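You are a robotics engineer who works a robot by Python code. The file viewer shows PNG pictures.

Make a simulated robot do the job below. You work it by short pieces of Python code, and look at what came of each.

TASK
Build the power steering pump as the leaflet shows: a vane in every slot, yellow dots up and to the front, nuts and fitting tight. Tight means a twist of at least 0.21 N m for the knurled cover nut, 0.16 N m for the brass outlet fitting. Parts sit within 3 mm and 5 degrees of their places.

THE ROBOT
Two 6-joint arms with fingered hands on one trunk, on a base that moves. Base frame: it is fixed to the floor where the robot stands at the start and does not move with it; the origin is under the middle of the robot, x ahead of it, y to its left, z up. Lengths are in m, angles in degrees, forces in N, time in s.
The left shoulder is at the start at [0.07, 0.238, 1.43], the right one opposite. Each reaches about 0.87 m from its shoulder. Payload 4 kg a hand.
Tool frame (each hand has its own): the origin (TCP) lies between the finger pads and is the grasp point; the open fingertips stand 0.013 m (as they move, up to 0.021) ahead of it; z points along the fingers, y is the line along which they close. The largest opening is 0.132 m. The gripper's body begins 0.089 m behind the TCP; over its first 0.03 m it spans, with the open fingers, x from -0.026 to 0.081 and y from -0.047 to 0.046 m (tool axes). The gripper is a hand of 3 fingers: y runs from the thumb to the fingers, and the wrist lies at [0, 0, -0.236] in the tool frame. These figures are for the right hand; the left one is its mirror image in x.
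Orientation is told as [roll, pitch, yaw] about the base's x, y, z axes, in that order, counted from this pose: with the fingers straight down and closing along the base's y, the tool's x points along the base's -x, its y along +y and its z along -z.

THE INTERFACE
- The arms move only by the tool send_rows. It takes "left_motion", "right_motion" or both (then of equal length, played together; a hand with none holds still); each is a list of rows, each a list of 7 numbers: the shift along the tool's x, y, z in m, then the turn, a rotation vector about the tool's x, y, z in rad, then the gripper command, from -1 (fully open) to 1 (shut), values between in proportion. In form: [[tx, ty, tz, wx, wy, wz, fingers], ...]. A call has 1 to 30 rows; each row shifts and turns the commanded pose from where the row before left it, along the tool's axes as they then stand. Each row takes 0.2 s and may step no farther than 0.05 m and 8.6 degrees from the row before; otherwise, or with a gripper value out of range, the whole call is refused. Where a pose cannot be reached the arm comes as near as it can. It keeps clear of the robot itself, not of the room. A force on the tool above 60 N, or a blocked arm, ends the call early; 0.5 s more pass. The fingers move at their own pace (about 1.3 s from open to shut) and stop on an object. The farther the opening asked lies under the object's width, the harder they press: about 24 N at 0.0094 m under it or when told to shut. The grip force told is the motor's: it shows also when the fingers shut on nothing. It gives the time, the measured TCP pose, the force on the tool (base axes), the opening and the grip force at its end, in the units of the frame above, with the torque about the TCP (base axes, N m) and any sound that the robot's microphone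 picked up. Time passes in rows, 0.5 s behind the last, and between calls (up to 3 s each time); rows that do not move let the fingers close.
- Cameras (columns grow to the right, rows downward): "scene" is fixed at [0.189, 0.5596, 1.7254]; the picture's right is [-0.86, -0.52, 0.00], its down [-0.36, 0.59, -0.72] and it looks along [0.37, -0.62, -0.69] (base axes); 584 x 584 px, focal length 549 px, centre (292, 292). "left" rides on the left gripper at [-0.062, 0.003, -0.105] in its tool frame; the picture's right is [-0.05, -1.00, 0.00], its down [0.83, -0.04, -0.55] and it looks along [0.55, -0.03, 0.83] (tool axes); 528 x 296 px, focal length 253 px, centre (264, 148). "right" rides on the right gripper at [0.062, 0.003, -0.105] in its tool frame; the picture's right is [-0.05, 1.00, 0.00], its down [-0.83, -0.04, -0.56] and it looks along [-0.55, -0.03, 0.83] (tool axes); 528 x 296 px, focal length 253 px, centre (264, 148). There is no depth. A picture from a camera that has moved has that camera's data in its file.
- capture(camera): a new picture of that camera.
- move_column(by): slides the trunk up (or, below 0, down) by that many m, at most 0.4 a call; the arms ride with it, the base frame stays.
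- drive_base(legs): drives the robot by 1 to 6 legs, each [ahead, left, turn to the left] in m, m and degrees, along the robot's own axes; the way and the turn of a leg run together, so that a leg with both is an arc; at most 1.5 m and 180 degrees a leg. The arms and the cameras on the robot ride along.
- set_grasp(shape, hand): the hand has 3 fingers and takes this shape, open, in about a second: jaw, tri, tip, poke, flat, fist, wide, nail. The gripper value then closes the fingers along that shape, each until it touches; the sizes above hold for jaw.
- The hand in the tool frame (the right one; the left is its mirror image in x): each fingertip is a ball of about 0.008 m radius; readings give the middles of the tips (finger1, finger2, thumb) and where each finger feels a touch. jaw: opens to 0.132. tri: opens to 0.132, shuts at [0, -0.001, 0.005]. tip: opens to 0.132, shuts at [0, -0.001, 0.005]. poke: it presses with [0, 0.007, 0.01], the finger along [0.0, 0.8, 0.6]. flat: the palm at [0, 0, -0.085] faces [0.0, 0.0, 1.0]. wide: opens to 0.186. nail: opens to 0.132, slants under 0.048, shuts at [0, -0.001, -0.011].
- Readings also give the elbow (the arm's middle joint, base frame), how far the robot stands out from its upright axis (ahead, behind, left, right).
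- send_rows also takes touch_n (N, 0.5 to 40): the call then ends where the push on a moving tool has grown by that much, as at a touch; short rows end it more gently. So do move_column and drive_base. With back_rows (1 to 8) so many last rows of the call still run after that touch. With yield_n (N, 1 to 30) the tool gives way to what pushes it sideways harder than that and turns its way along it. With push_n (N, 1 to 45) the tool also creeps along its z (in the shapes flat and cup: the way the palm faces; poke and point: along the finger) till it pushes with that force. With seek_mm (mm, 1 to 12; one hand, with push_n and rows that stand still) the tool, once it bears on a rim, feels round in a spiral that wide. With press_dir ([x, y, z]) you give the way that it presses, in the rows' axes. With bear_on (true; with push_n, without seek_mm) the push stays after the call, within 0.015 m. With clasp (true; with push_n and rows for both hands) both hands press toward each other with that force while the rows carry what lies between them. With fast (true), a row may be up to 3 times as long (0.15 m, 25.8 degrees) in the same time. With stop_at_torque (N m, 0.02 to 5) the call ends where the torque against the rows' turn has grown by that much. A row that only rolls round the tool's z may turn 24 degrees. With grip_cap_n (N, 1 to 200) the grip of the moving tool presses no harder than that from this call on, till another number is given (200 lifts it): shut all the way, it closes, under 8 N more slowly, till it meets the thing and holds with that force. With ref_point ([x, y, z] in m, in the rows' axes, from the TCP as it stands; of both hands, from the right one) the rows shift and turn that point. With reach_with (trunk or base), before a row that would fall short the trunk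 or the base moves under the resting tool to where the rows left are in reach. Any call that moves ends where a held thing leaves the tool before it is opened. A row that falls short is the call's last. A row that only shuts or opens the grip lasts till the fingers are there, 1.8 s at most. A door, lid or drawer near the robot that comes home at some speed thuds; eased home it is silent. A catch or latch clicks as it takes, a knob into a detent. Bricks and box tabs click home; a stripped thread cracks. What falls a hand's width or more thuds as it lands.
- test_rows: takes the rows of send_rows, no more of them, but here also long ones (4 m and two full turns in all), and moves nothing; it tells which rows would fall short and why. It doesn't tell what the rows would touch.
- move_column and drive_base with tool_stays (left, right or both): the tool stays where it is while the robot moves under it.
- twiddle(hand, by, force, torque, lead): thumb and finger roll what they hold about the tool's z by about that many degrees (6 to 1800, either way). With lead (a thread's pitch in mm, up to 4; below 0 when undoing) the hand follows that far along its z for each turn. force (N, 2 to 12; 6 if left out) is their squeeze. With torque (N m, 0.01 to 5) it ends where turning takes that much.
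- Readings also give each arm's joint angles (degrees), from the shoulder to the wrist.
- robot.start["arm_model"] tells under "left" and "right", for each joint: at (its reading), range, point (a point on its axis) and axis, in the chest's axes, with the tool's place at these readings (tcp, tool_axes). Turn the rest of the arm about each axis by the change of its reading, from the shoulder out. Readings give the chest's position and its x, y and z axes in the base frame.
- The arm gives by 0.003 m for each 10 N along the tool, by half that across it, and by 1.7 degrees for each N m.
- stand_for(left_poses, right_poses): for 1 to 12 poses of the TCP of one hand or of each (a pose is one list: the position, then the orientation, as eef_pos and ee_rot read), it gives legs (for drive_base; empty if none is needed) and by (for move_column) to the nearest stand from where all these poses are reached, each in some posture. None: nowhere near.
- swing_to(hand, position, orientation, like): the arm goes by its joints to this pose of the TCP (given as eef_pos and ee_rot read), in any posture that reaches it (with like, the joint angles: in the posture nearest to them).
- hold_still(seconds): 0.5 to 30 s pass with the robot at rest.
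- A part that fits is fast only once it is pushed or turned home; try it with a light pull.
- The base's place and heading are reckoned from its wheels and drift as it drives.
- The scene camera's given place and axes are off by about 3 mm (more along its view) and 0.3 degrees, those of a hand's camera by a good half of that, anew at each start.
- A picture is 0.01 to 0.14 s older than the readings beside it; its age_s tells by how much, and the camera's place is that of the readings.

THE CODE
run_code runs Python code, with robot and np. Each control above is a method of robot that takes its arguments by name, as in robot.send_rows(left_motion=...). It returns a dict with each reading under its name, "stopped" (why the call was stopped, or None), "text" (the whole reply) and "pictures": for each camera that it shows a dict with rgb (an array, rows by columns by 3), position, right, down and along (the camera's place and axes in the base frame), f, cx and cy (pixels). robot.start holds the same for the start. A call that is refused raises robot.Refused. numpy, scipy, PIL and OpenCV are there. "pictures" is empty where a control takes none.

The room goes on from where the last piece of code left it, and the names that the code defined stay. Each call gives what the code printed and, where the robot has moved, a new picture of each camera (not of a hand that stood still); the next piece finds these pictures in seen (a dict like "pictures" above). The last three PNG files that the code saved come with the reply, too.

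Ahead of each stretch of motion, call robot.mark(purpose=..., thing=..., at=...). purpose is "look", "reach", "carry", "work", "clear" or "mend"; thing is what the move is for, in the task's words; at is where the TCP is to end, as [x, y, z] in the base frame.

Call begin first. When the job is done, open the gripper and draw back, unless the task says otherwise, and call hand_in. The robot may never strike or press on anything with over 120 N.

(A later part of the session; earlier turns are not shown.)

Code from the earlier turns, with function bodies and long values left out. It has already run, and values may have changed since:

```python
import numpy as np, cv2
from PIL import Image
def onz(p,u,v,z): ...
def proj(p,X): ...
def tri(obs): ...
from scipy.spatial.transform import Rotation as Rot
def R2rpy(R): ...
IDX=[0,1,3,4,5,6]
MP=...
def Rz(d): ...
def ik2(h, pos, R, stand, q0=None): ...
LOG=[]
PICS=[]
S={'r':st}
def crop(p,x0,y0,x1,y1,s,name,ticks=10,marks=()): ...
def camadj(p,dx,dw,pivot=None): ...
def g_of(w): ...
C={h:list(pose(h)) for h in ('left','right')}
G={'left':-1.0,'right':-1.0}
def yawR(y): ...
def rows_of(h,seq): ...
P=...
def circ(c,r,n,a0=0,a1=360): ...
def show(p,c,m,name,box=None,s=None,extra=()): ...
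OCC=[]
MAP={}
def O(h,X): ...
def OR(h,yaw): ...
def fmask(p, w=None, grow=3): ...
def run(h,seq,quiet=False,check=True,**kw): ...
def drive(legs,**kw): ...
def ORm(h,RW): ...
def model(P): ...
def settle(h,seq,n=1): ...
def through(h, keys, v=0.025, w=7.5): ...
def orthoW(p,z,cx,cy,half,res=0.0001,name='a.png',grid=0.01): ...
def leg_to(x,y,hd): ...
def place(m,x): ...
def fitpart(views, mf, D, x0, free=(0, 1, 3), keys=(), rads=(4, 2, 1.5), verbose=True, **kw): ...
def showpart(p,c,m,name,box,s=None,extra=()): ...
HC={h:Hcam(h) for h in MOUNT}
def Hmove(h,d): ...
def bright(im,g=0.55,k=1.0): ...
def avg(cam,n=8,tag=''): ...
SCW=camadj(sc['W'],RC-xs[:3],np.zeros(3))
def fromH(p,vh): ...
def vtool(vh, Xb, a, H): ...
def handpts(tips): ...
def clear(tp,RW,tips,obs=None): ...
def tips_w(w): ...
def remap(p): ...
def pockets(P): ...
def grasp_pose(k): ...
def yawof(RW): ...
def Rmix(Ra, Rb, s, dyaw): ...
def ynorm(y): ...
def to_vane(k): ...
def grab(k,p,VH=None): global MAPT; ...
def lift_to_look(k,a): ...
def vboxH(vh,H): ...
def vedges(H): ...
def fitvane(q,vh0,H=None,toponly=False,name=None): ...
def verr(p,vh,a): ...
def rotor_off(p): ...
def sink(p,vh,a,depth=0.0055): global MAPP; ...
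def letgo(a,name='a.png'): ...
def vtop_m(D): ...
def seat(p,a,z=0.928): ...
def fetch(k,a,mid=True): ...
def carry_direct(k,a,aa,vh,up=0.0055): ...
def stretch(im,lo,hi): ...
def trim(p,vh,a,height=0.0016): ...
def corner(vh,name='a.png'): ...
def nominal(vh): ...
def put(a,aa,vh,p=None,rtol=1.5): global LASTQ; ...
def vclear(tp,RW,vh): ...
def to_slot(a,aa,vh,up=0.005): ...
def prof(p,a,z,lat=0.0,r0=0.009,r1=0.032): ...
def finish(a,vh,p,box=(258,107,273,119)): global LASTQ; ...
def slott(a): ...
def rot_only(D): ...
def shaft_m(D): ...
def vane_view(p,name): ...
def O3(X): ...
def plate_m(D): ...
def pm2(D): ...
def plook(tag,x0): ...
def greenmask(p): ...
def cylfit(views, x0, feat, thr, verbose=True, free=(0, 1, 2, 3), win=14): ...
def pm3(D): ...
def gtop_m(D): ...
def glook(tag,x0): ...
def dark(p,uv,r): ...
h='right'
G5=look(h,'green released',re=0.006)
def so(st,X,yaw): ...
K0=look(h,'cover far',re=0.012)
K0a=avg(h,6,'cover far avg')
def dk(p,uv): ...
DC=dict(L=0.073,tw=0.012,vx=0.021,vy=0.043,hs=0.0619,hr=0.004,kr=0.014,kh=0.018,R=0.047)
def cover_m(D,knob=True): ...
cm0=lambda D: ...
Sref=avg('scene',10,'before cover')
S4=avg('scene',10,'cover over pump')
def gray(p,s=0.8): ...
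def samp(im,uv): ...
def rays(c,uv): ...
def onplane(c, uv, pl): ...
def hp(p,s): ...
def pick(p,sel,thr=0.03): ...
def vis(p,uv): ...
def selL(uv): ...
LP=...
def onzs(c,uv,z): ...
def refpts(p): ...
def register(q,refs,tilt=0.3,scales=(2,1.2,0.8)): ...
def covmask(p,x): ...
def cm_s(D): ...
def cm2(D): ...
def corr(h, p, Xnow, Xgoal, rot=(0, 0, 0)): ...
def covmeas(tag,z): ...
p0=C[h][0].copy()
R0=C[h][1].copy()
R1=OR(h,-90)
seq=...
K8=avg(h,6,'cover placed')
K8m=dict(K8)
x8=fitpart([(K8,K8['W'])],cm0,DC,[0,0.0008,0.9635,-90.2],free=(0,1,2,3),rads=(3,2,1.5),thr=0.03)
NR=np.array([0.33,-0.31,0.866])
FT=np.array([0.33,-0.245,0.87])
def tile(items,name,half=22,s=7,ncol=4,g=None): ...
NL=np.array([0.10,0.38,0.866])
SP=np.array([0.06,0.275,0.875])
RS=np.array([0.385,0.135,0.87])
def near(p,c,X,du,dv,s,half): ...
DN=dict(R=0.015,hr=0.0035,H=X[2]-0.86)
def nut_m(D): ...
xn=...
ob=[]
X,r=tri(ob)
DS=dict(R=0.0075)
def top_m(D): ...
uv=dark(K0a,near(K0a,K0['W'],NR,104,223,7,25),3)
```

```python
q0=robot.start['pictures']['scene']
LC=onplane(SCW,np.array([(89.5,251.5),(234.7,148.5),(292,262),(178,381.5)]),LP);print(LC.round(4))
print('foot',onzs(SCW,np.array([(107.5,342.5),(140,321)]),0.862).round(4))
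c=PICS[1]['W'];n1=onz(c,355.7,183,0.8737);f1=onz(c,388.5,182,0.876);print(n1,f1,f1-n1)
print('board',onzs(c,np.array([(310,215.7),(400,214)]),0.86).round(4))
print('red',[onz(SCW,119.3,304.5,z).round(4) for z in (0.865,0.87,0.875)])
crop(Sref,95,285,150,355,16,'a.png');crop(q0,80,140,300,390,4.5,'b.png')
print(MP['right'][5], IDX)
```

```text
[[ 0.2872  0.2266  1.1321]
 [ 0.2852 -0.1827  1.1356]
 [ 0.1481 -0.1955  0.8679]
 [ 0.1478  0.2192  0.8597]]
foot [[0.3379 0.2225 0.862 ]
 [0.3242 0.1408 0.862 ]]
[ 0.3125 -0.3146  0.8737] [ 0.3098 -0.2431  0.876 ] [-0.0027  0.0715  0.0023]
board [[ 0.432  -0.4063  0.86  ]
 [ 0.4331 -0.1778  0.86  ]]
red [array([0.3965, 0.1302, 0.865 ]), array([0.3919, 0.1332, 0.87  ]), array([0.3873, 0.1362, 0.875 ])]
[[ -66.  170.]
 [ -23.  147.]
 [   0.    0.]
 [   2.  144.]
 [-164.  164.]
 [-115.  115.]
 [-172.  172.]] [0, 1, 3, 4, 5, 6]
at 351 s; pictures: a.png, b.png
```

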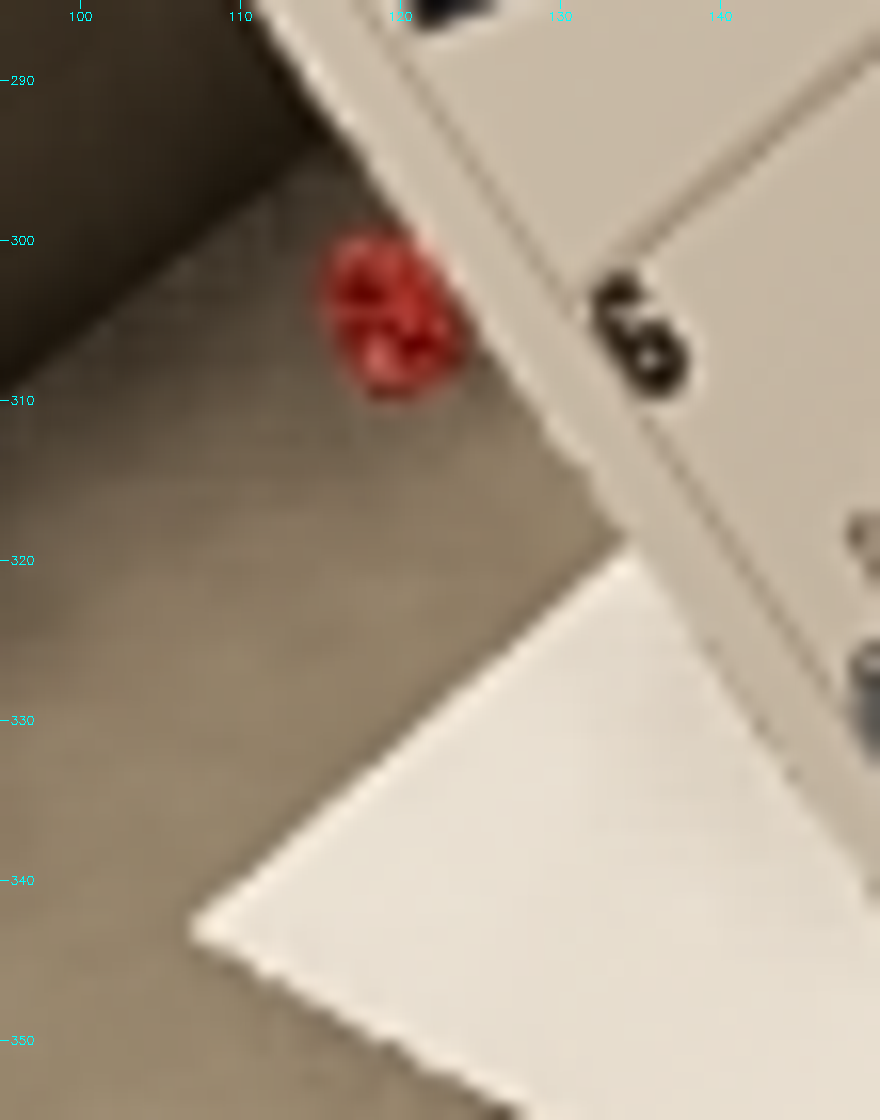

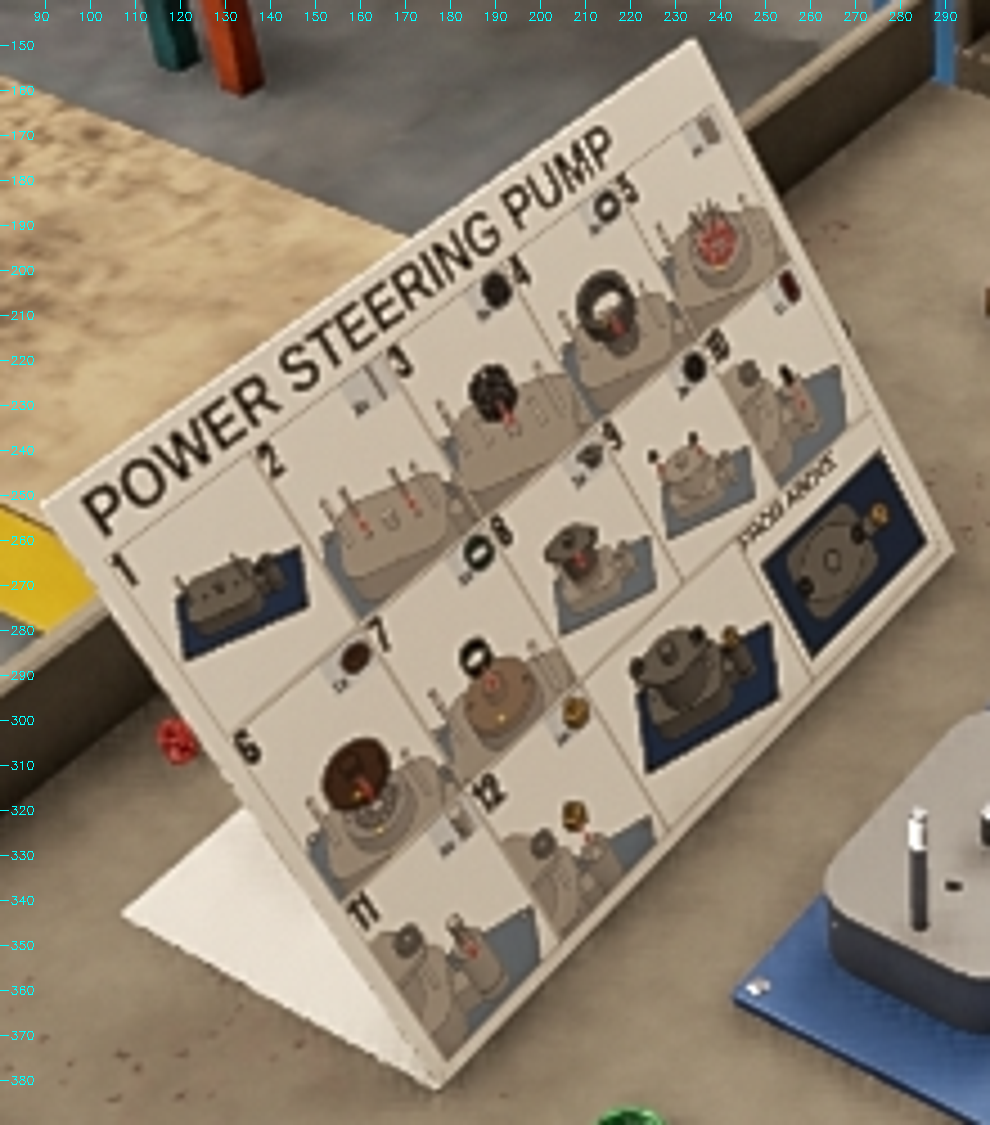

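```python
NR=np.array([0.3127,-0.3148,0.8737]);FT=np.array([0.310,-0.243,0.876]);NL=np.array([0.0959,0.3811,0.8737]);SP=np.array([0.0593,0.2758,0.884]);RS=np.array([0.392,0.133,0.87])
STR=np.array([0,-0.0607,0.979]);STL=np.array([0,0.0631,0.979]);TW=np.array([0.0001,-0.1097,0.933])
def toW(h,X): return (np.array(X)-MAP[h][1])@Rz(MAP[h][0])
def d_leaf(X):
    o=np.array([0.146,-0.195,0.86]);e2=np.array([0.1405,0,0.2755]);L2=np.linalg.norm(e2);e2=e2/L2;q=X-o
    a=np.clip(q[:,1],0,0.422);b=np.clip(q@e2,0,L2);return np.linalg.norm(q-a[:,None]*[0,1,0]-b[:,None]*e2,axis=1)-0.004
def d_board(X): return np.hypot(np.maximum(np.abs(X[:,0]-0.442)-0.01,0),np.maximum(X[:,2]-0.925,0))
def armballs(h,pos,R,pts):
    el,wr=pts[3],pts[5];out=[]
    for s in np.linspace(0,1,12): out.append(np.r_[el+(wr-el)*s,0.055])
    out.append(np.r_[wr,0.07]);out.append(np.r_[el,0.08])
    for s in np.linspace(0,1,8): out.append(np.r_[pts[1]+(el-pts[1])*s,0.065])
    for z in np.linspace(-0.2,-0.10,5): out.append(np.r_[pos+R@[0,0,z],0.048])
    sx=1 if h=='right' else -1
    out.append(np.r_[pos+R@[sx*0.066,0,-0.118],0.028]);out.append(np.r_[pos+R@[sx*0.05,0,-0.16],0.025])
    for y,z,r in ((0.043,-0.05,0.022),(-0.048,-0.045,0.018),(0.033,-0.015,0.02),(-0.033,-0.018,0.013)): out.append(np.r_[pos+R@[0,y,z],r])
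    return np.array(out)
def chk(h,Xw,RW,st,q0=None,hm=None):
    hm=hm or h;pos=O(hm,Xw);R=ORm(hm,RW);q,e,mg,pts=ik2(h,pos,R,st,q0);B=armballs(h,pos,R,pts);X=toW(hm,B[:,:3])
    return q,e,min(mg[:5].min(),q[1]+10),(d_leaf(X)-B[:,3]).min()*1000,(d_board(X)-B[:,3]).min()*1000
def tiltR(yaw,ax,ang): return Rot.from_rotvec(np.array(ax,float)/np.linalg.norm(ax)*np.radians(ang)).as_matrix()@yawR(yaw)
res=[]
for hd in (10,20,30,40):
  for bx in (0.18,0.22,0.26):
    for by in np.arange(-0.24,0.05,0.04):
      for cz in (1.40,1.44,1.484):
        st=(bx,by,hd,cz);o=[]
        for X in (NR+[0,0,0.002],NR+[0,0,0.06],STR+[0,0,0.0],STR+[0,0,0.03]):
            q,e,mg,dl,db=chk(h,X,yawR(hd+60),st);o.append((e,mg,dl,q[3]))
            if e>1 or mg<0: break
        else:
            o=np.array(o);res.append((min(o[:,1].min(),(o[:,3].min()-20)/2),st,o[:,1].round(0),o[:,2].min().round(0),o[:,3].round(0)))
res.sort(key=lambda r:-r[0])
for r in res[:14]: print(round(r[0],1),np.round(r[1],3),*r[2:])
```

```text
8.5 [ 0.22  -0.16  40.     1.484] [48. 48. 11.  9.] 50.0 [ 50.  65. 128. 133.]
7.9 [ 0.22  -0.12  40.     1.484] [42. 51. 13.  8.] 50.0 [ 44.  61. 131. 136.]
6.2 [ 0.26  -0.08  30.     1.484] [46. 43. 11.  6.] 50.0 [ 48.  64. 133. 138.]
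6.1 [ 0.22  -0.08  40.     1.484] [32. 52. 11.  6.] 50.0 [ 34.  54. 133. 138.]
5.9 [ 0.18 -0.12 40.    1.44] [38. 44. 10.  6.] 50.0 [ 40.  56. 134. 138.]
5.3 [ 0.18  -0.2   40.     1.484] [33. 41.  9.  5.] 50.0 [ 35.  55. 121. 125.]
4.7 [ 0.22  -0.12  30.     1.484] [34. 39.  5.  5.] 50.0 [ 36.  55. 126. 131.]
4.6 [ 0.26  -0.04  30.     1.484] [37. 46. 10.  5.] 50.0 [ 39.  58. 134. 139.]
4.2 [ 0.26  -0.12  40.     1.484] [51. 38. 10.  4.] 50.0 [ 59.  72. 134. 140.]
4.1 [ 0.18 -0.08 40.    1.44] [26. 45.  9.  4.] 50.0 [ 28.  49. 135. 140.]
3.6 [ 0.18  -0.16  40.     1.484] [25. 44. 13.  8.] 50.0 [ 27.  51. 124. 129.]
3.1 [ 0.26  -0.04  20.     1.484] [24. 37.  9.  9.] 50.0 [ 26.  50. 130. 135.]
2.4 [ 0.26  -0.08  40.     1.484] [50. 35.  8.  2.] 50.0 [ 52.  67. 136. 142.]
2.2 [ 0.22 -0.04 30.    1.44] [34. 39.  7.  2.] 50.0 [ 36.  53. 137. 142.]
at 351 s; pictures: none, as the robot has not moved
```

```python
print(sorted({tuple(np.round(l['robot x, y, heading'],2)) for l in LOG if 'robot x, y, heading' in l},key=lambda a:-a[0])[:4])
def here(h,st,Xw,RW,hm=None):
    # the pose that, from the present stand, equals this W pose from stand st
    hm=hm or h;bx,by,bh=S['r']['robot x, y, heading'];cz=S['r']['chest position'][2];A=Rz(bh-st[2])
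    p=A@(O(hm,Xw)-[st[0],st[1],st[3]])+[bx,by,cz];return p,A@ORm(hm,RW)
def testat(h,st,L,hm=None):
    seq=[(*here(h,st,X,R,hm),G[h]) for X,R in L]
    print(robot.test_rows(**{h+'_motion':rows_of(h,seq)})['text'])
    for X,R in L:
        q,e,mg,dl,db=chk(h,X,R,st,hm=hm);print('   ',np.round(X,3),q.round(0),round(e,1),'mg',round(mg),'leaf',round(dl),'board',round(db))
stB=(0.22,-0.16,40,1.484)
L=[(NR*[1,1,0]+[0,0,0.98],yawR(77)),(NR+[0,0,0.002],yawR(77)),(NR*[1,1,0]+[-0.03,0,0.96],yawR(80)),(np.array([0.15,-0.27,1.0]),yawR(95)),(np.array([0.05,-0.15,1.01]),yawR(110)),(STR+[0,0,0.03],yawR(117)),(STR,yawR(117)),(STR,yawR(10)),(STR,yawR(-100)),(STR,yawR(-210))]
testat(h,stB,L)
```

```text
[(np.float64(0.34), np.float64(-0.09), np.float64(0.2)), (np.float64(0.27), np.float64(-0.26), np.float64(0.3)), (np.float64(0.2), np.float64(-0.29), np.float64(-10.4)), (np.float64(0.2), np.float64(0.07), np.float64(10.6))]
right hand would fall short: row 4, 5, 6 (row 4: the arm can't take that pose from this posture; short by 0.106 m and 11.0 degrees; another posture of the arm reaches the last pose; with reach_with the robot looks for a place from which the rows are in reach)
right fingertips at the last pose, as now bent (base frame): [[0.396, -0.076, 0.973], [0.388, -0.053, 0.974], [0.452, -0.044, 0.975]]
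    [ 0.313 -0.315  0.98 ] [ -19.   66.    0.   74.   72.  -66. -141.] 0.0 mg 47 leaf 71 board 101
    [ 0.313 -0.315  0.876] [   0.   47.    0.   50.   54.  -64. -156.] 0.1 mg 48 leaf 50 board 55
    [ 0.283 -0.315  0.96 ] [ -26.   67.    0.   79.   73.  -60. -140.] 0.0 mg 40 leaf 60 board 112
    [ 0.15 -0.27  1.  ] [ -61.  100.    0.  116.   74.  -32. -111.] 118.4 mg 5 leaf 58 board 245
    [ 0.05 -0.15  1.01] [ -39.   52.    0.  133.   38.  -82. -125.] 0.0 mg 11 leaf 112 board 343
    [ 0.    -0.061  1.009] [ -27.    1.    0.  133.    1. -106. -164.] 0.0 mg 9 leaf 158 board 392
    [ 0.    -0.061  0.979] [ -28.    1.    0.  128.    1. -101. -164.] 0.0 mg 11 leaf 144 board 384
    [ 0.    -0.061  0.979] [ -28.    1.    0.  128.    1. -101.  -57.] 0.1 mg 11 leaf 170 board 411
    [ 0.    -0.061  0.979] [ -28.    1.    0.  128.    1. -101.   53.] 0.0 mg 11 leaf 138 board 381
    [ 0.    -0.061  0.979] [ -28.    1.    0.  128.    1. -101.  163.] 0.0 mg 11 leaf 155 board 384
at 351 s; pictures: scene
```

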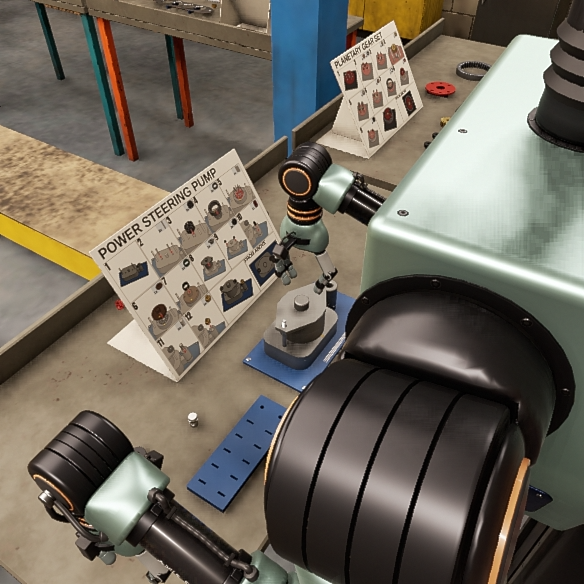

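```python
res=[]
pathN=[NR+[0,0,0.002],NR+[0,0,0.07],np.array([0.23,-0.29,0.94]),np.array([0.15,-0.24,0.96]),np.array([0.07,-0.16,0.995]),STR+[0,0,0.03],STR]
for hd in (10,15,20,25,30):
  for bx in (0.18,0.20,0.22,0.24,0.26):
    for by in np.arange(-0.18,0.05,0.02):
      for cz in (1.42,1.45,1.484):
        st=(bx,by,hd,cz);o=[]
        for X in [pathN[i] for i in (0,5,4,3,2,1,6)]:
            q,e,mg,dl,db=chk(h,X,yawR(hd+30),st);o.append((e,mg,dl,q[3],q[5],q[1]))
            if e>1 or mg<2: break
        else:
            o=np.array(o);res.append((min(o[:,1].min(),(o[:,3].min()-20)/2,(-o[:,4].max()-40)/2),st,o[:,1].round(0),o[:,2].min().round(0),o[:,3].round(0),o[:,4].round(0),o[:,5].round(0)))
res.sort(key=lambda r:-r[0])
for r in res[:14]: print(round(r[0],1),np.round(r[1],3),*r[2:])
```

```text
8.3 [ 0.24  -0.08  30.     1.484] [37.  8. 17. 26. 45. 41. 13.] 43.0 [ 39. 136. 127. 106.  84.  60. 131.] [ -66. -104.  -74.  -58.  -66.  -74.  -99.] [42.  6. 60. 70. 59. 51.  5.]
7.5 [ 0.26  -0.06  25.     1.484] [38.  8. 16. 33. 44. 38. 10.] 43.0 [ 40. 136. 128. 107.  84.  60. 131.] [ -67. -104.  -80.  -66.  -71.  -77.  -98.] [39. -0. 52. 62. 54. 47. -0.]
7.5 [ 0.24  -0.1   30.     1.484] [41.  7. 17. 31. 46. 40.  8.] 43.0 [ 43. 135. 127. 108.  86.  62. 130.] [ -67. -106.  -83.  -65.  -69.  -75. -100.] [41. -3. 49. 63. 56. 50. -2.]
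6.7 [ 0.26  -0.04  25.     1.484] [33.  7. 17. 28. 46. 39. 12.] 43.0 [ 35. 137. 127. 105.  82.  57. 132.] [ -66. -103.  -70.  -59.  -69.  -76.  -97.] [40.  9. 63. 68. 57. 48.  8.]
5.9 [ 0.26  -0.08  30.     1.484] [46.  6. 14. 20. 38. 43. 11.] 43.0 [ 48. 138. 130. 110.  88.  66. 133.] [ -66. -103.  -72.  -52.  -62.  -72.  -97.] [44.  1. 60. 75. 62. 54.  1.]
5.5 [ 0.24  -0.08  25.     1.484] [30.  5. 19. 39. 39. 37.  6.] 43.0 [ 32. 133. 125. 105.  82.  56. 128.] [ -66. -106.  -89.  -74.  -76.  -78. -101.] [37. -5. 42. 54. 49. 43. -4.]
5.3 [ 0.22  -0.1   30.     1.484] [29.  8. 20. 36. 44. 39. 12.] 43.0 [ 31. 132. 124. 104.  81.  55. 127.] [ -65. -107.  -84.  -68.  -71.  -76. -101.] [39.  2. 49. 60. 54. 47.  2.]
4.7 [ 0.22  -0.12  30.     1.484] [33.  5. 20. 39. 41. 38.  5.] 43.0 [ 35. 131. 124. 105.  83.  58. 126.] [ -67. -107.  -91.  -73.  -74.  -77. -102.] [38. -5. 40. 55. 51. 46. -5.]
4.3 [ 0.24  -0.06  30.     1.484] [31.  7. 17. 20. 42. 42. 12.] 43.0 [ 33. 137. 127. 105.  82.  56. 132.] [ -64. -102.  -61.  -49.  -63.  -73.  -97.] [43. 15. 74. 78. 61. 52. 13.]
3.7 [ 0.26  -0.02  25.     1.484] [25.  6. 14. 23. 47. 41. 11.] 43.0 [ 27. 138. 126. 104.  80.  54. 133.] [-64. -99. -55. -52. -66. -74. -94.] [41. 20. 81. 74. 59. 50. 16.]
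3.1 [ 0.26  -0.04  20.     1.484] [24.  9. 19. 39. 37. 36.  9.] 43.0 [ 26. 135. 125. 104.  80.  53. 130.] [ -65. -105.  -87.  -76.  -78.  -79. -100.] [35. -1. 45. 53. 47. 41. -1.]
3.1 [ 0.2  -0.08 30.    1.45] [26.  3. 18. 29. 43. 36.  9.] 43.0 [ 28. 136. 126. 104.  80.  52. 132.] [ -68. -112.  -69.  -58.  -72.  -79. -106.] [42. 16. 74. 77. 60. 50. 14.]
3.0 [ 0.26 -0.02 20.    1.45] [36.  3. 15. 35. 38. 33.  8.] 43.0 [ 38. 141. 129. 107.  84.  58. 136.] [ -72. -111.  -73.  -66.  -77.  -82. -105.] [39. 10. 70. 69. 55. 46.  8.]
3.0 [ 0.24  -0.06  25.     1.484] [24.  9. 19. 38. 41. 38. 13.] 43.0 [ 26. 134. 125. 103.  80.  53. 129.] [ -64. -106.  -82.  -70.  -74.  -77. -100.] [38.  4. 51. 59. 52. 45.  3.]
at 351 s; pictures: none, as the robot has not moved
```

```python
for stB in [(0.24,-0.08,30,1.484),(0.235,-0.09,30,1.484),(0.25,-0.07,30,1.484)]:
    L=[(NR*[1,1,0]+[0,0,0.97],yawR(70)),(NR+[0,0,0.002],yawR(70)),(pathN[1],yawR(70)),(pathN[2],yawR(78)),(pathN[3],yawR(86)),(pathN[4],yawR(95)),(STR+[0,0,0.03],yawR(105)),(STR,yawR(105)),(STR,yawR(0)),(STR,yawR(-110)),(STR,yawR(-220))]
    print(stB);testat(h,stB,L)
```

```text
(0.24, -0.08, 30, 1.484)
every row is in reach
right fingertips at the last pose, as now bent (base frame): [[0.376, -0.086, 0.973], [0.369, -0.064, 0.974], [0.432, -0.055, 0.975]]
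    [ 0.313 -0.315  0.97 ] [  -0.   55.    0.   65.   58.  -76. -149.] 0.0 mg 39 leaf 68 board 95
    [ 0.313 -0.315  0.876] [  14.   42.    0.   39.   46.  -66. -163.] 0.0 mg 37 leaf 50 board 56
    [ 0.313 -0.315  0.944] [   3.   51.    0.   60.   54.  -74. -152.] 0.0 mg 41 leaf 56 board 80
    [ 0.23 -0.29  0.94] [ -21.   59.    0.   84.   61.  -66. -141.] 0.0 mg 45 leaf 43 board 148
    [ 0.15 -0.24  0.96] [ -40.   70.    0.  106.   59.  -58. -125.] 0.0 mg 26 leaf 30 board 229
    [ 0.07  -0.16   0.995] [ -40.   60.    0.  127.   43.  -74. -120.] 0.0 mg 17 leaf 85 board 317
    [ 0.    -0.061  1.009] [ -31.    6.    0.  136.    5. -104. -158.] 0.2 mg 8 leaf 155 board 389
    [ 0.    -0.061  0.979] [ -32.    5.    0.  131.    4.  -99. -159.] 0.1 mg 13 leaf 141 board 380
    [ 0.    -0.061  0.979] [-32.   5.   0. 131.   4. -99. -54.] 0.1 mg 13 leaf 167 board 411
    [ 0.    -0.061  0.979] [-32.   5.   0. 131.   4. -99.  56.] 0.1 mg 13 leaf 139 board 383
    [ 0.    -0.061  0.979] [-32.   5.   0. 131.   4. -99. 166.] 0.0 mg 13 leaf 155 board 390
(0.235, -0.09, 30, 1.484)
every row is in reach
right fingertips at the last pose, as now bent (base frame): [[0.386, -0.08, 0.973], [0.378, -0.057, 0.974], [0.441, -0.049, 0.975]]
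    [ 0.313 -0.315  0.97 ] [   2.   53.    0.   65.   55.  -77. -148.] 0.0 mg 38 leaf 68 board 95
    [ 0.313 -0.315  0.876] [  15.   41.    0.   38.   44.  -66. -162.] 0.0 mg 36 leaf 50 board 56
    [ 0.313 -0.315  0.944] [   5.   50.    0.   59.   52.  -75. -152.] 0.0 mg 40 leaf 56 board 80
    [ 0.23 -0.29  0.94] [ -19.   57.    0.   84.   59.  -68. -141.] 0.0 mg 47 leaf 43 board 148
    [ 0.15 -0.24  0.96] [ -36.   65.    0.  106.   57.  -62. -127.] 0.0 mg 30 leaf 30 board 229
    [ 0.07  -0.16   0.995] [ -36.   54.    0.  126.   42.  -79. -123.] 0.0 mg 18 leaf 85 board 317
    [ 0.    -0.061  1.009] [ -29.    3.    0.  135.    2. -106. -161.] 0.0 mg 9 leaf 155 board 389
    [ 0.    -0.061  0.979] [ -30.    2.    0.  130.    2. -100. -161.] 0.2 mg 12 leaf 141 board 380
    [ 0.    -0.061  0.979] [ -30.    2.    0.  130.    2. -100.  -56.] 0.1 mg 12 leaf 167 board 411
    [ 0.    -0.061  0.979] [ -30.    2.    0.  130.    2. -100.   54.] 0.1 mg 12 leaf 139 board 383
    [ 0.    -0.061  0.979] [ -30.    2.    0.  130.    2. -100.  164.] 0.0 mg 12 leaf 155 board 390
(0.25, -0.07, 30, 1.484)
every row is in reach
right fingertips at the last pose, as now bent (base frame): [[0.363, -0.09, 0.973], [0.355, -0.067, 0.974], [0.419, -0.059, 0.975]]
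    [ 0.313 -0.315  0.97 ] [  -4.   57.    0.   67.   61.  -74. -148.] 0.0 mg 41 leaf 68 board 95
    [ 0.313 -0.315  0.876] [  10.   44.    0.   42.   48.  -66. -162.] 0.0 mg 40 leaf 50 board 56
    [ 0.313 -0.315  0.944] [  -1.   53.    0.   61.   57.  -73. -151.] 0.0 mg 42 leaf 56 board 80
    [ 0.23 -0.29  0.94] [ -26.   62.    0.   85.   64.  -62. -141.] 0.0 mg 40 leaf 43 board 148
    [ 0.15 -0.24  0.96] [ -47.   76.    0.  107.   61.  -50. -121.] 0.1 mg 19 leaf 30 board 229
    [ 0.07  -0.16   0.995] [ -46.   67.    0.  128.   44.  -67. -115.] 0.0 mg 16 leaf 85 board 317
    [ 0.    -0.061  1.009] [ -34.    8.    0.  137.    7. -103. -157.] 0.1 mg 7 leaf 155 board 389
    [ 0.    -0.061  0.979] [ -35.    7.    0.  132.    6.  -97. -158.] 0.1 mg 12 leaf 141 board 380
    [ 0.    -0.061  0.979] [-35.   7.   0. 132.   6. -97. -53.] 0.0 mg 12 leaf 167 board 411
    [ 0.    -0.061  0.979] [-35.   7.   0. 132.   6. -97.  57.] 0.0 mg 12 leaf 139 board 383
    [ 0.    -0.061  0.979] [-35.   7.   0. 132.   6. -97. 167.] 0.0 mg 12 leaf 155 board 390
at 351 s; pictures: scene
```

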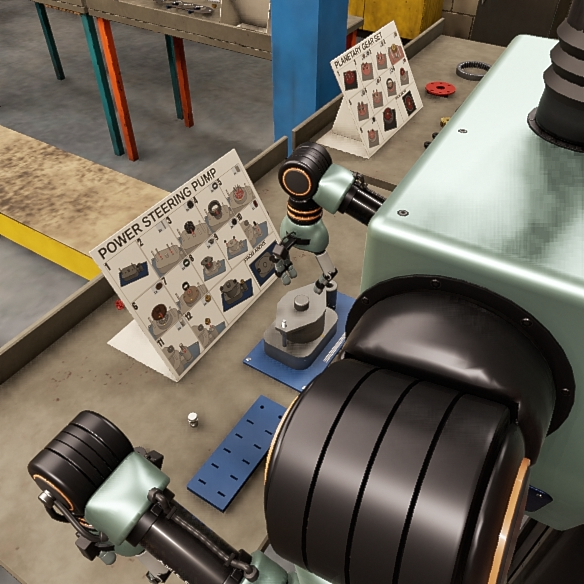

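```python
stB=(0.24,-0.083,30,1.484)
Xh=np.array([0.295,-0.335,0.985]);pt,Rt=here(h,stB,Xh,yawR(68));print(pt,R2rpy(Rt))
def sweep(h,pt,Rt,st):
    bx,by,bh=S['r']['robot x, y, heading'];cz=S['r']['chest position'][2];lg=leg_to(*st[:3]);pr=Rz(-bh)@(pt-[bx,by,0]);Rr=Rz(-bh)@Rt;out=[]
    for s in np.linspace(0,1,11):
        t=np.radians(lg[2])*s;d=np.array(lg[:2])*s
        if abs(t)>1e-4: d=np.array([[np.sin(t),-(1-np.cos(t))],[1-np.cos(t),np.sin(t)]])/t@d
        b=Rz(bh)@np.r_[d,0]+[bx,by,0];hd=bh+np.degrees(t);p=Rz(hd)@pr+b;R=Rz(hd)@Rr
        q,e,mg,pts=ik2(h,p,R,(b[0],b[1],hd,cz));B=armballs(h,p,R,pts);X=toW('right',B[:,:3]);out.append(np.r_[b[:2],hd,toW('right',p),(d_leaf(X)-B[:,3]).min()])
    print(np.round(out,3))
sweep('right',pt,Rt,stB);sweep('left',*C['left'],stB)
p0=C[h][0].copy();R0=C[h][1].copy();dy=(yawof(Rt)-yawof(R0))%360;print(dy)
keys=[(p0+(pt-p0)*[s,s,0]+[0,0,(pt[2]-p0[2])*sz],Rmix(R0,Rt,s,dy)) for s,sz in ((0.33,0.0),(0.66,0.5),(1,1))]
seq=through(h,keys,v=0.04,w=8.4);print(len(seq),robot.test_rows(right_motion=rows_of(h,seq))['text'])
```

```text
[ 0.512  -0.4524  0.9872] [ 0.      0.     36.3636]
[[ 0.16   0.181  0.6   -0.05  -0.339  0.987  0.259]
 [ 0.162  0.153  3.54  -0.016 -0.347  0.987  0.237]
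 [ 0.165  0.125  6.48   0.018 -0.353  0.987  0.216]
 [ 0.17   0.098  9.42   0.053 -0.357  0.987  0.194]
 [ 0.176  0.07  12.36   0.088 -0.359  0.987  0.173]
 [ 0.183  0.044 15.3    0.123 -0.359  0.987  0.154]
 [ 0.192  0.017 18.24   0.157 -0.358  0.987  0.136]
 [ 0.202 -0.009 21.18   0.192 -0.355  0.987  0.119]
 [ 0.213 -0.034 24.12   0.227 -0.35   0.987  0.106]
 [ 0.226 -0.059 27.06   0.261 -0.343  0.987  0.096]
 [ 0.24  -0.083 30.     0.295 -0.335  0.987  0.088]]
[[ 0.16   0.181  0.6   -0.089  0.537  1.026  0.383]
 [ 0.162  0.153  3.54  -0.1    0.526  1.026  0.382]
 [ 0.165  0.125  6.48  -0.11   0.515  1.026  0.381]
 [ 0.17   0.098  9.42  -0.12   0.503  1.026  0.38 ]
 [ 0.176  0.07  12.36  -0.129  0.491  1.026  0.379]
 [ 0.183  0.044 15.3   -0.137  0.478  1.026  0.377]
 [ 0.192  0.017 18.24  -0.145  0.465  1.026  0.375]
 [ 0.202 -0.009 21.18  -0.152  0.451  1.026  0.373]
 [ 0.213 -0.034 24.12  -0.158  0.438  1.026  0.371]
 [ 0.226 -0.059 27.06  -0.164  0.423  1.026  0.369]
 [ 0.24  -0.083 30.    -0.169  0.409  1.026  0.366]]
128.60000000000002
17 every row is in reach
right fingertips at the last pose, as now bent (base frame): [[0.483, -0.433, 0.979], [0.503, -0.419, 0.98], [0.53, -0.476, 0.981]]
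at 351 s; pictures: scene
```

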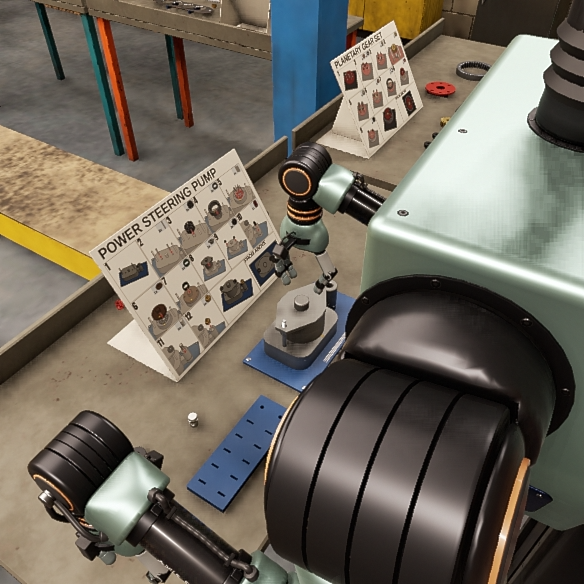

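```python
robot.mark(purpose='reach',thing='knurled cover nut',at=list(map(float,O(h,NR+[0,0,0.002]))))
seq=[(a,b,g_of(0.05)) for a,b,c in seq]
run(h,seq,quiet=True)
drive([leg_to(*stB[:3])])
N0=avg(h,6,'nutR far');fmask(N0)
crop(N0,0,0,528,296,2.8,'a.png',ticks=20,marks=[proj(N0['W'],circ(NR,0.015,24,0,359)[0]),proj(N0['W'],circ(FT,0.015,24,0,359)[0]),proj(N0['W'],np.linspace(LC[2],LC[2]+(LC[1]-LC[2])*0.6,10))])
```

```text
base [0.2367, -0.0781, 30.6] chest [0.242, -0.0803, 1.4856] stop None
t 358.1 left [0.4185 0.3022 1.0278] [-0.2, 0.0, -59.3] F [0.5, -0.5, 0.2] T [0.01, 0.01, -0.01] w 0.0449 g 0.0 stop: None
t 358.1 right [ 0.8617 -0.4535  0.9838] [0.1, 0.1, 66.6] F [0.3, -1.0, 0.5] T [-0.01, 0.04, 0.0] w 0.0491 g 0.1 stop: None
at 358 s; pictures: scene, right, left, a.png
```

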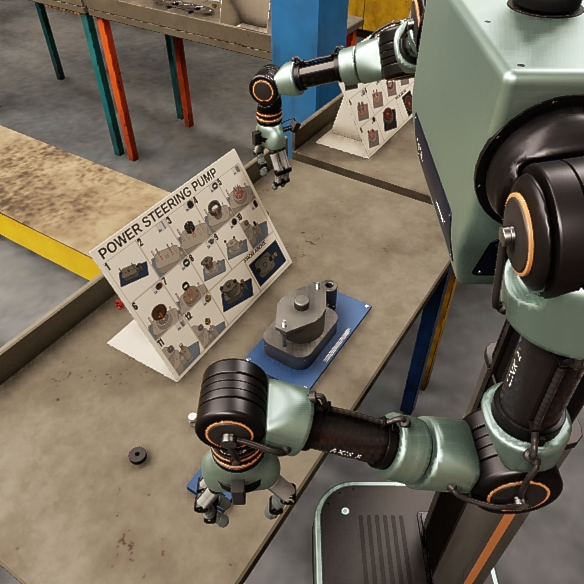

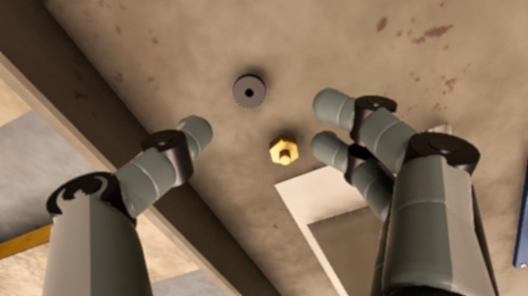

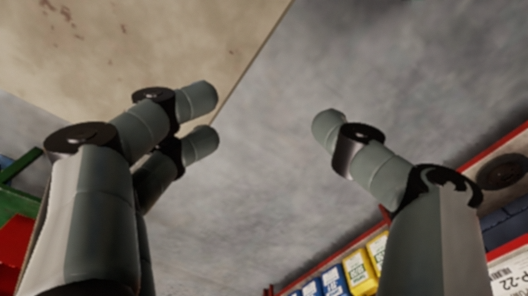

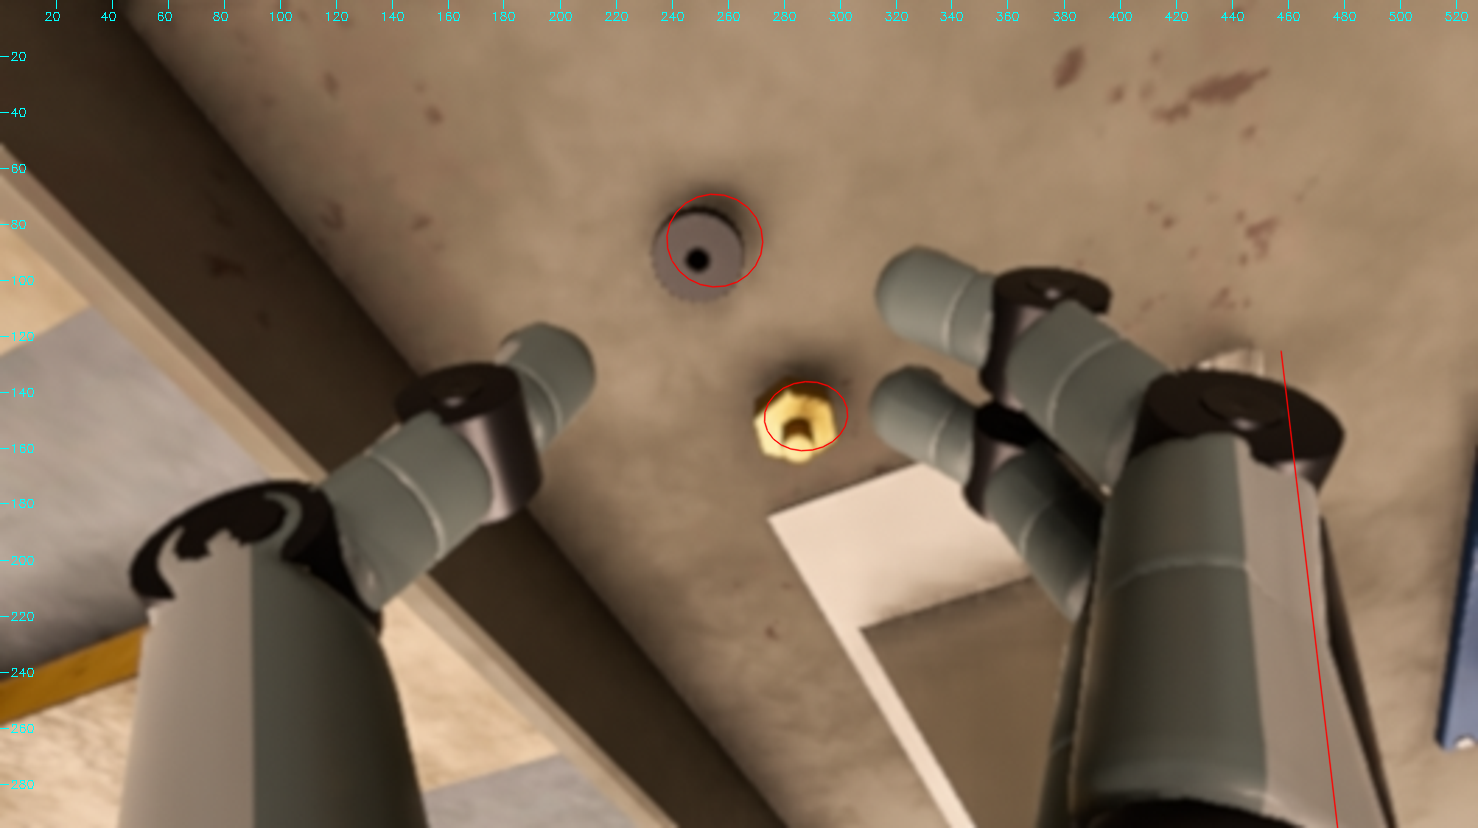

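```python
DN.update(R=0.015,hr=0.0035)
uv=dark(N0,(249,92.5),4);X=onz(N0['W'],*uv,0.8737);print(X)
xn=fitpart([(N0,N0['W'])],nut_m,DN,[*X,0],free=(0,1),rads=(2,1.5),thr=0.02)
d=xn[:3]-NR;d[2]=0;MAP[h]=(MAP[h][0],MAP[h][1]+Rz(MAP[h][0])@d);N0['W']=camadj(N0['W'],-d,np.zeros(3));print(MAP[h])
c=N0['W'];print('foot corner',onz(c,274.5,185.5,0.863),onz(c,330,166,0.863),onz(c,338,296,0.863),'gusset',onz(c,307,225,0.863),'leaf corner',onz(c,451,125,0.862),'plate corner',onz(c,513,266,P['pz']),P['px1'],P['py0'])
print('board',onz(c,46,0,0.86),onz(c,150,130,0.86),onz(c,282,296,0.86))
orthoW(N0,0.876,0.31,-0.245,0.035,0.00006,'a.png')
S0=avg('scene',8,'B30');crop(S0,225,130,330,300,6,'b.png',marks=[proj(SCW,toW(h,C[h][0]))])
```

```text
[ 0.3201 -0.3116  0.8737]
part [ 320.11 -311.6   873.7 ] [0. 0. 0.] n 54 med px 0.17 sd [0.05 0.05] {}
(np.float64(-2.236392463115976), array([ 0.5831, -0.1126,  0.0005]))
foot corner [ 0.338  -0.1954  0.863 ] [ 0.2698 -0.1969  0.863 ] [0.336  0.0876 0.863 ] gusset [ 0.3254 -0.1126  0.863 ] leaf corner [ 0.1434 -0.1969  0.862 ] plate corner [0.0683 0.0995 0.8675] 0.06870016295547557 -0.16548152470024483
board [ 0.427  -0.4432  0.86  ] [ 0.4268 -0.3159  0.86  ] [0.4275 0.0532 0.86  ]
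at 358 s; pictures: a.png, b.png
```

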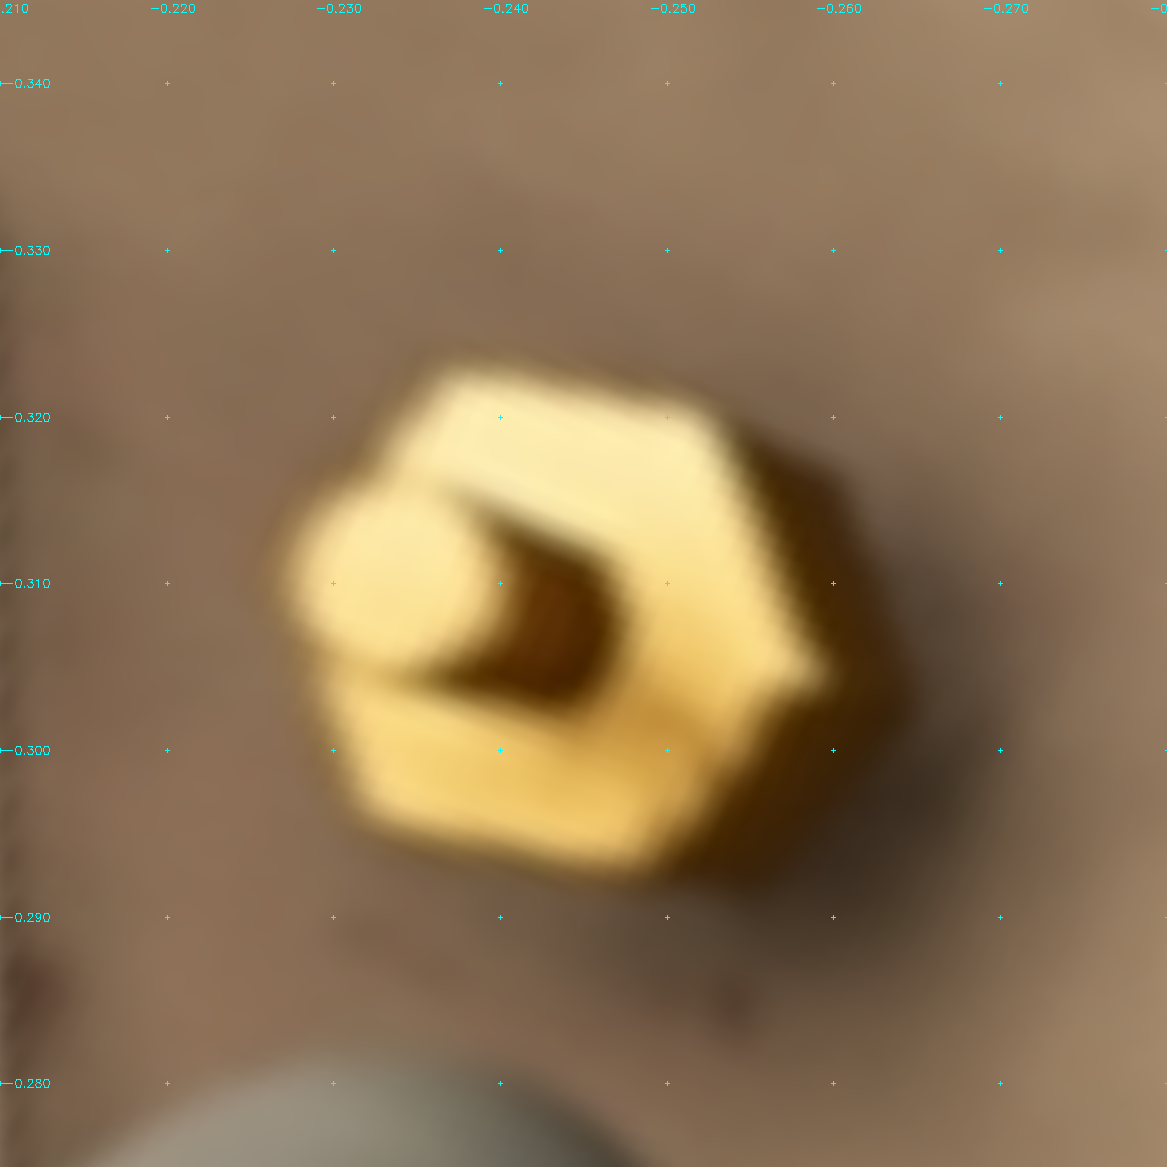

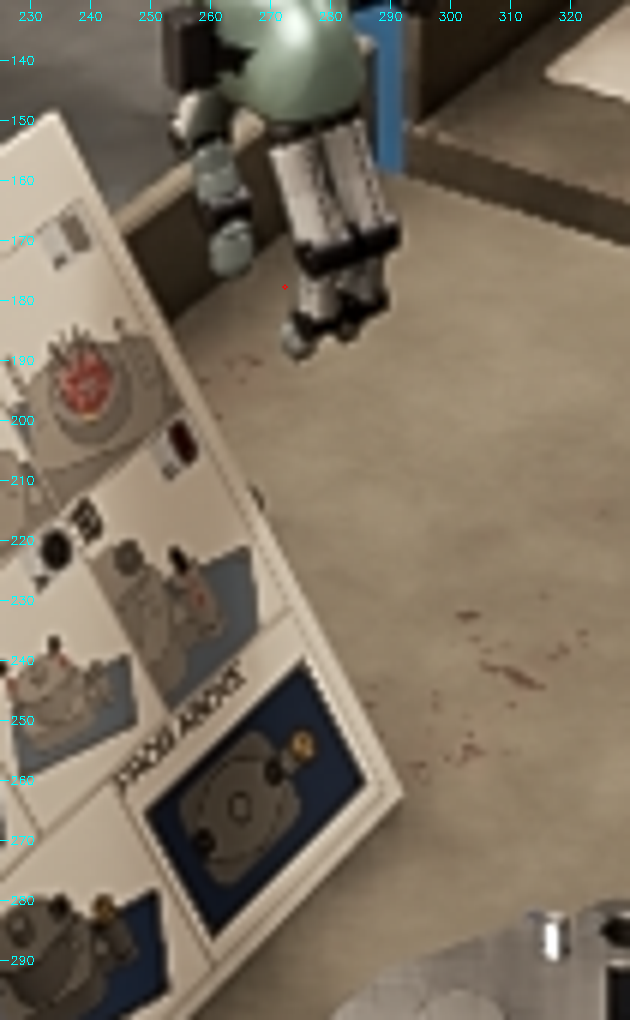

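```python
yawn=69.0
aim=NR-Rz(yawn)@np.array([0,0.0012,0]);aim[2]=0.86
seq=through(h,[(O(h,aim+[-0.003,-0.003,0.075]),OR(h,yawn)),(O(h,aim+[0,0,0.038]),OR(h,yawn))],v=0.025)
run(h,settle(h,seq))
N1=avg(h,4,'nutR hover');fmask(N1)
def nutH(p,x0,free=(0,1,2),rads=(6,3,1.5)):
    return fitpart([(p,HC[p['cam']])],nut_m,DN,list(x0),free=free,rads=rads,thr=0.02)
uv=dark(N1,proj(HC[h],[0,0.0012,-0.0243]),9);X=onz(HC[h],*dark(N1,uv,9),-0.0243);print(X)
x1=nutH(N1,[*X,0],rads=(3,2,1.5))
showpart(N1,HC[h],place(nut_m(DN),x1),'a.png',(170,50,370,220))
```

```text
t 359.7 right [ 0.885  -0.4378  0.8991] [0.2, 0.1, 66.6] F [0.1, 0.6, 0.2] T [-0.01, -0.02, 0.01] w 0.0491 g 0.1 stop: None
   meas-cmd mm [0.7 2.  0.6] deg [-0.01  0.22 -0.16] q [10.7, 44.9, 0.0, 45.2, 48.0, -69.1, -158.3]
[-0.0019  0.0011 -0.0243]
part [ -1.13   1.05 -25.5 ] [0. 0. 0.] n 54 med px 0.37 sd [0.12 0.04 0.26] {}
at 360 s; pictures: scene, right, a.png
```

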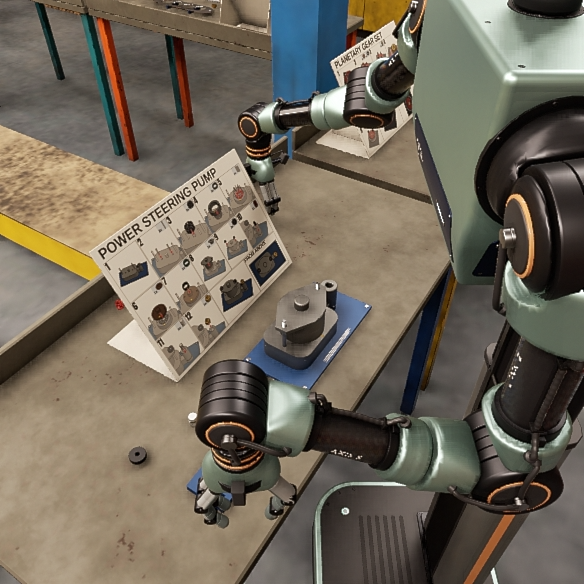

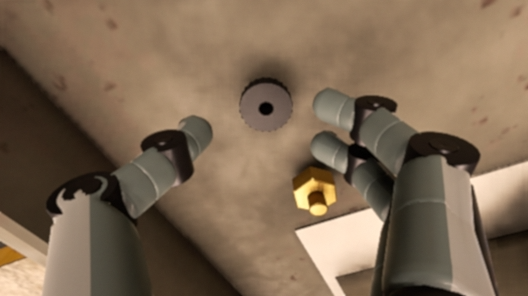

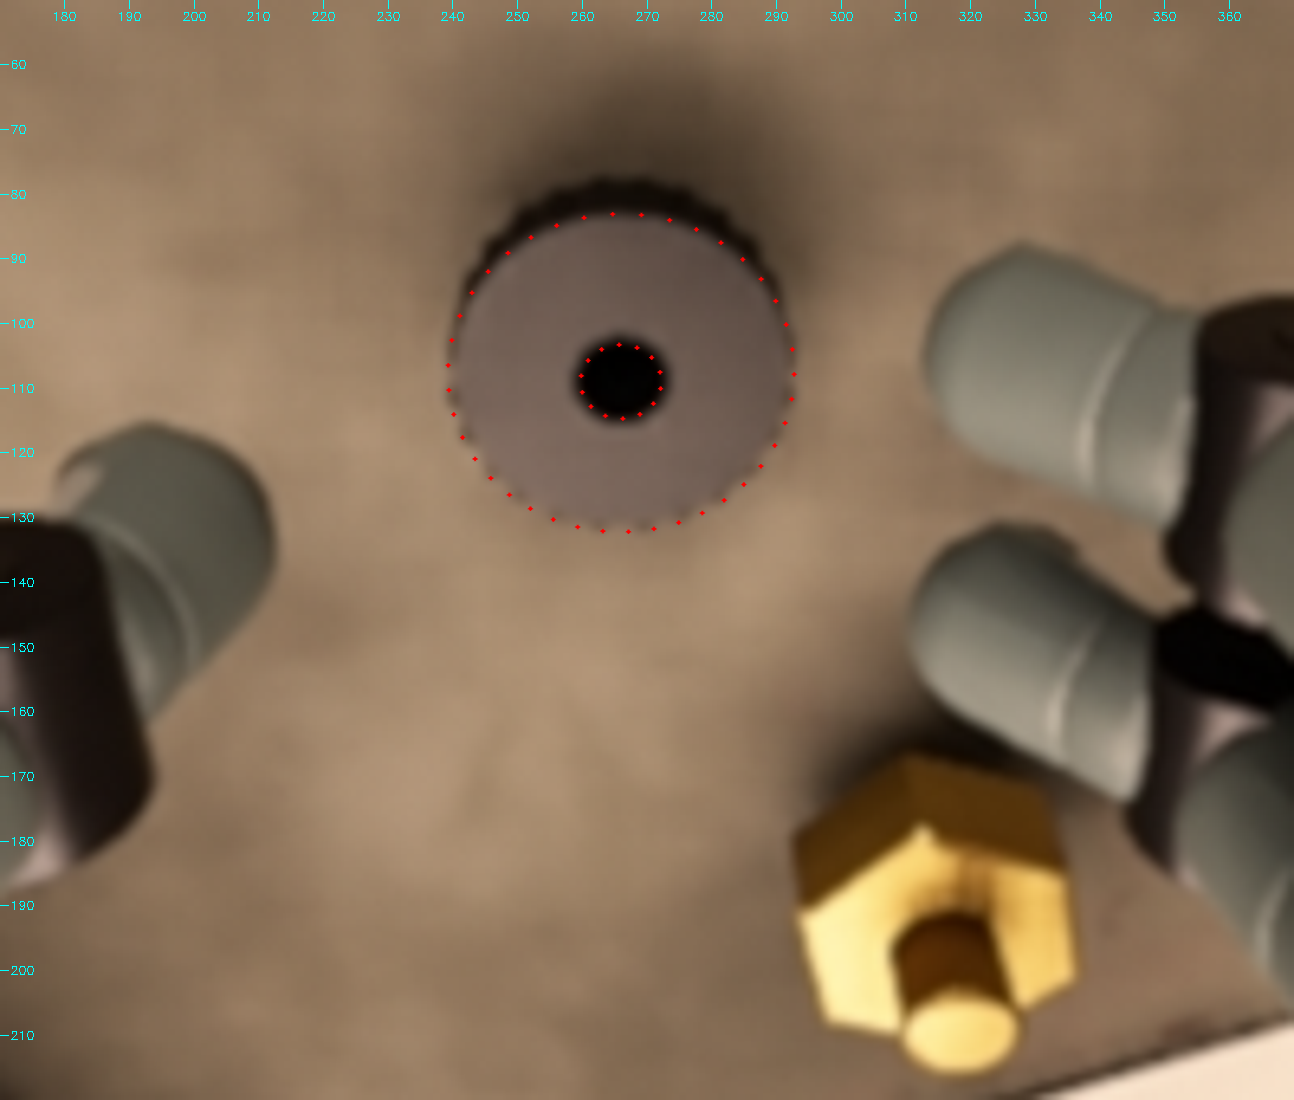

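```python
DN.update(hr=0.004)
R0=C[h][1];pt=Hmove(h,[-0.0014,-0.0001,-0.0242])
run(h,[(pt+[0,0,0.015],R0,g_of(0.046)),(pt+[0,0,0.008],R0,g_of(0.043))],quiet=True)
run(h,[(pt+[0,0,0.004],R0,g_of(0.042)),(pt+[0,0,0.001],R0,g_of(0.042)),(pt,R0,g_of(0.042))],touch_n=2.5)
N2=avg(h,4,'at nutR');fmask(N2)
X=onz(HC[h],*dark(N2,dark(N2,proj(HC[h],[0,0.0012,-0.0015]),10),10),-0.0015);print(X)
x1=nutH(N2,[*X,0],rads=(3,2,1.5))
showpart(N2,HC[h],place(nut_m(DN),x1),'a.png',(170,50,370,220))
```

```text
t 361.3 right [ 0.8852 -0.4405  0.8741] [0.2, 0.1, 66.6] F [-0.5, -0.1, 0.8] T [0.01, -0.03, 0.03] w 0.0432 g 0.2 stop: None
   meas-cmd mm [ 1.3  0.6 -0.2] deg [-0.01  0.22 -0.16] q [15.9, 42.2, 0.0, 35.2, 45.5, -65.0, -163.4]
[ 0.0016  0.0017 -0.0015]
part [ 2.03  1.57 -2.01] [0. 0. 0.] n 53 med px 0.15 sd [0.11 0.03 0.2 ] {}
at 361 s; pictures: scene, right, a.png
```

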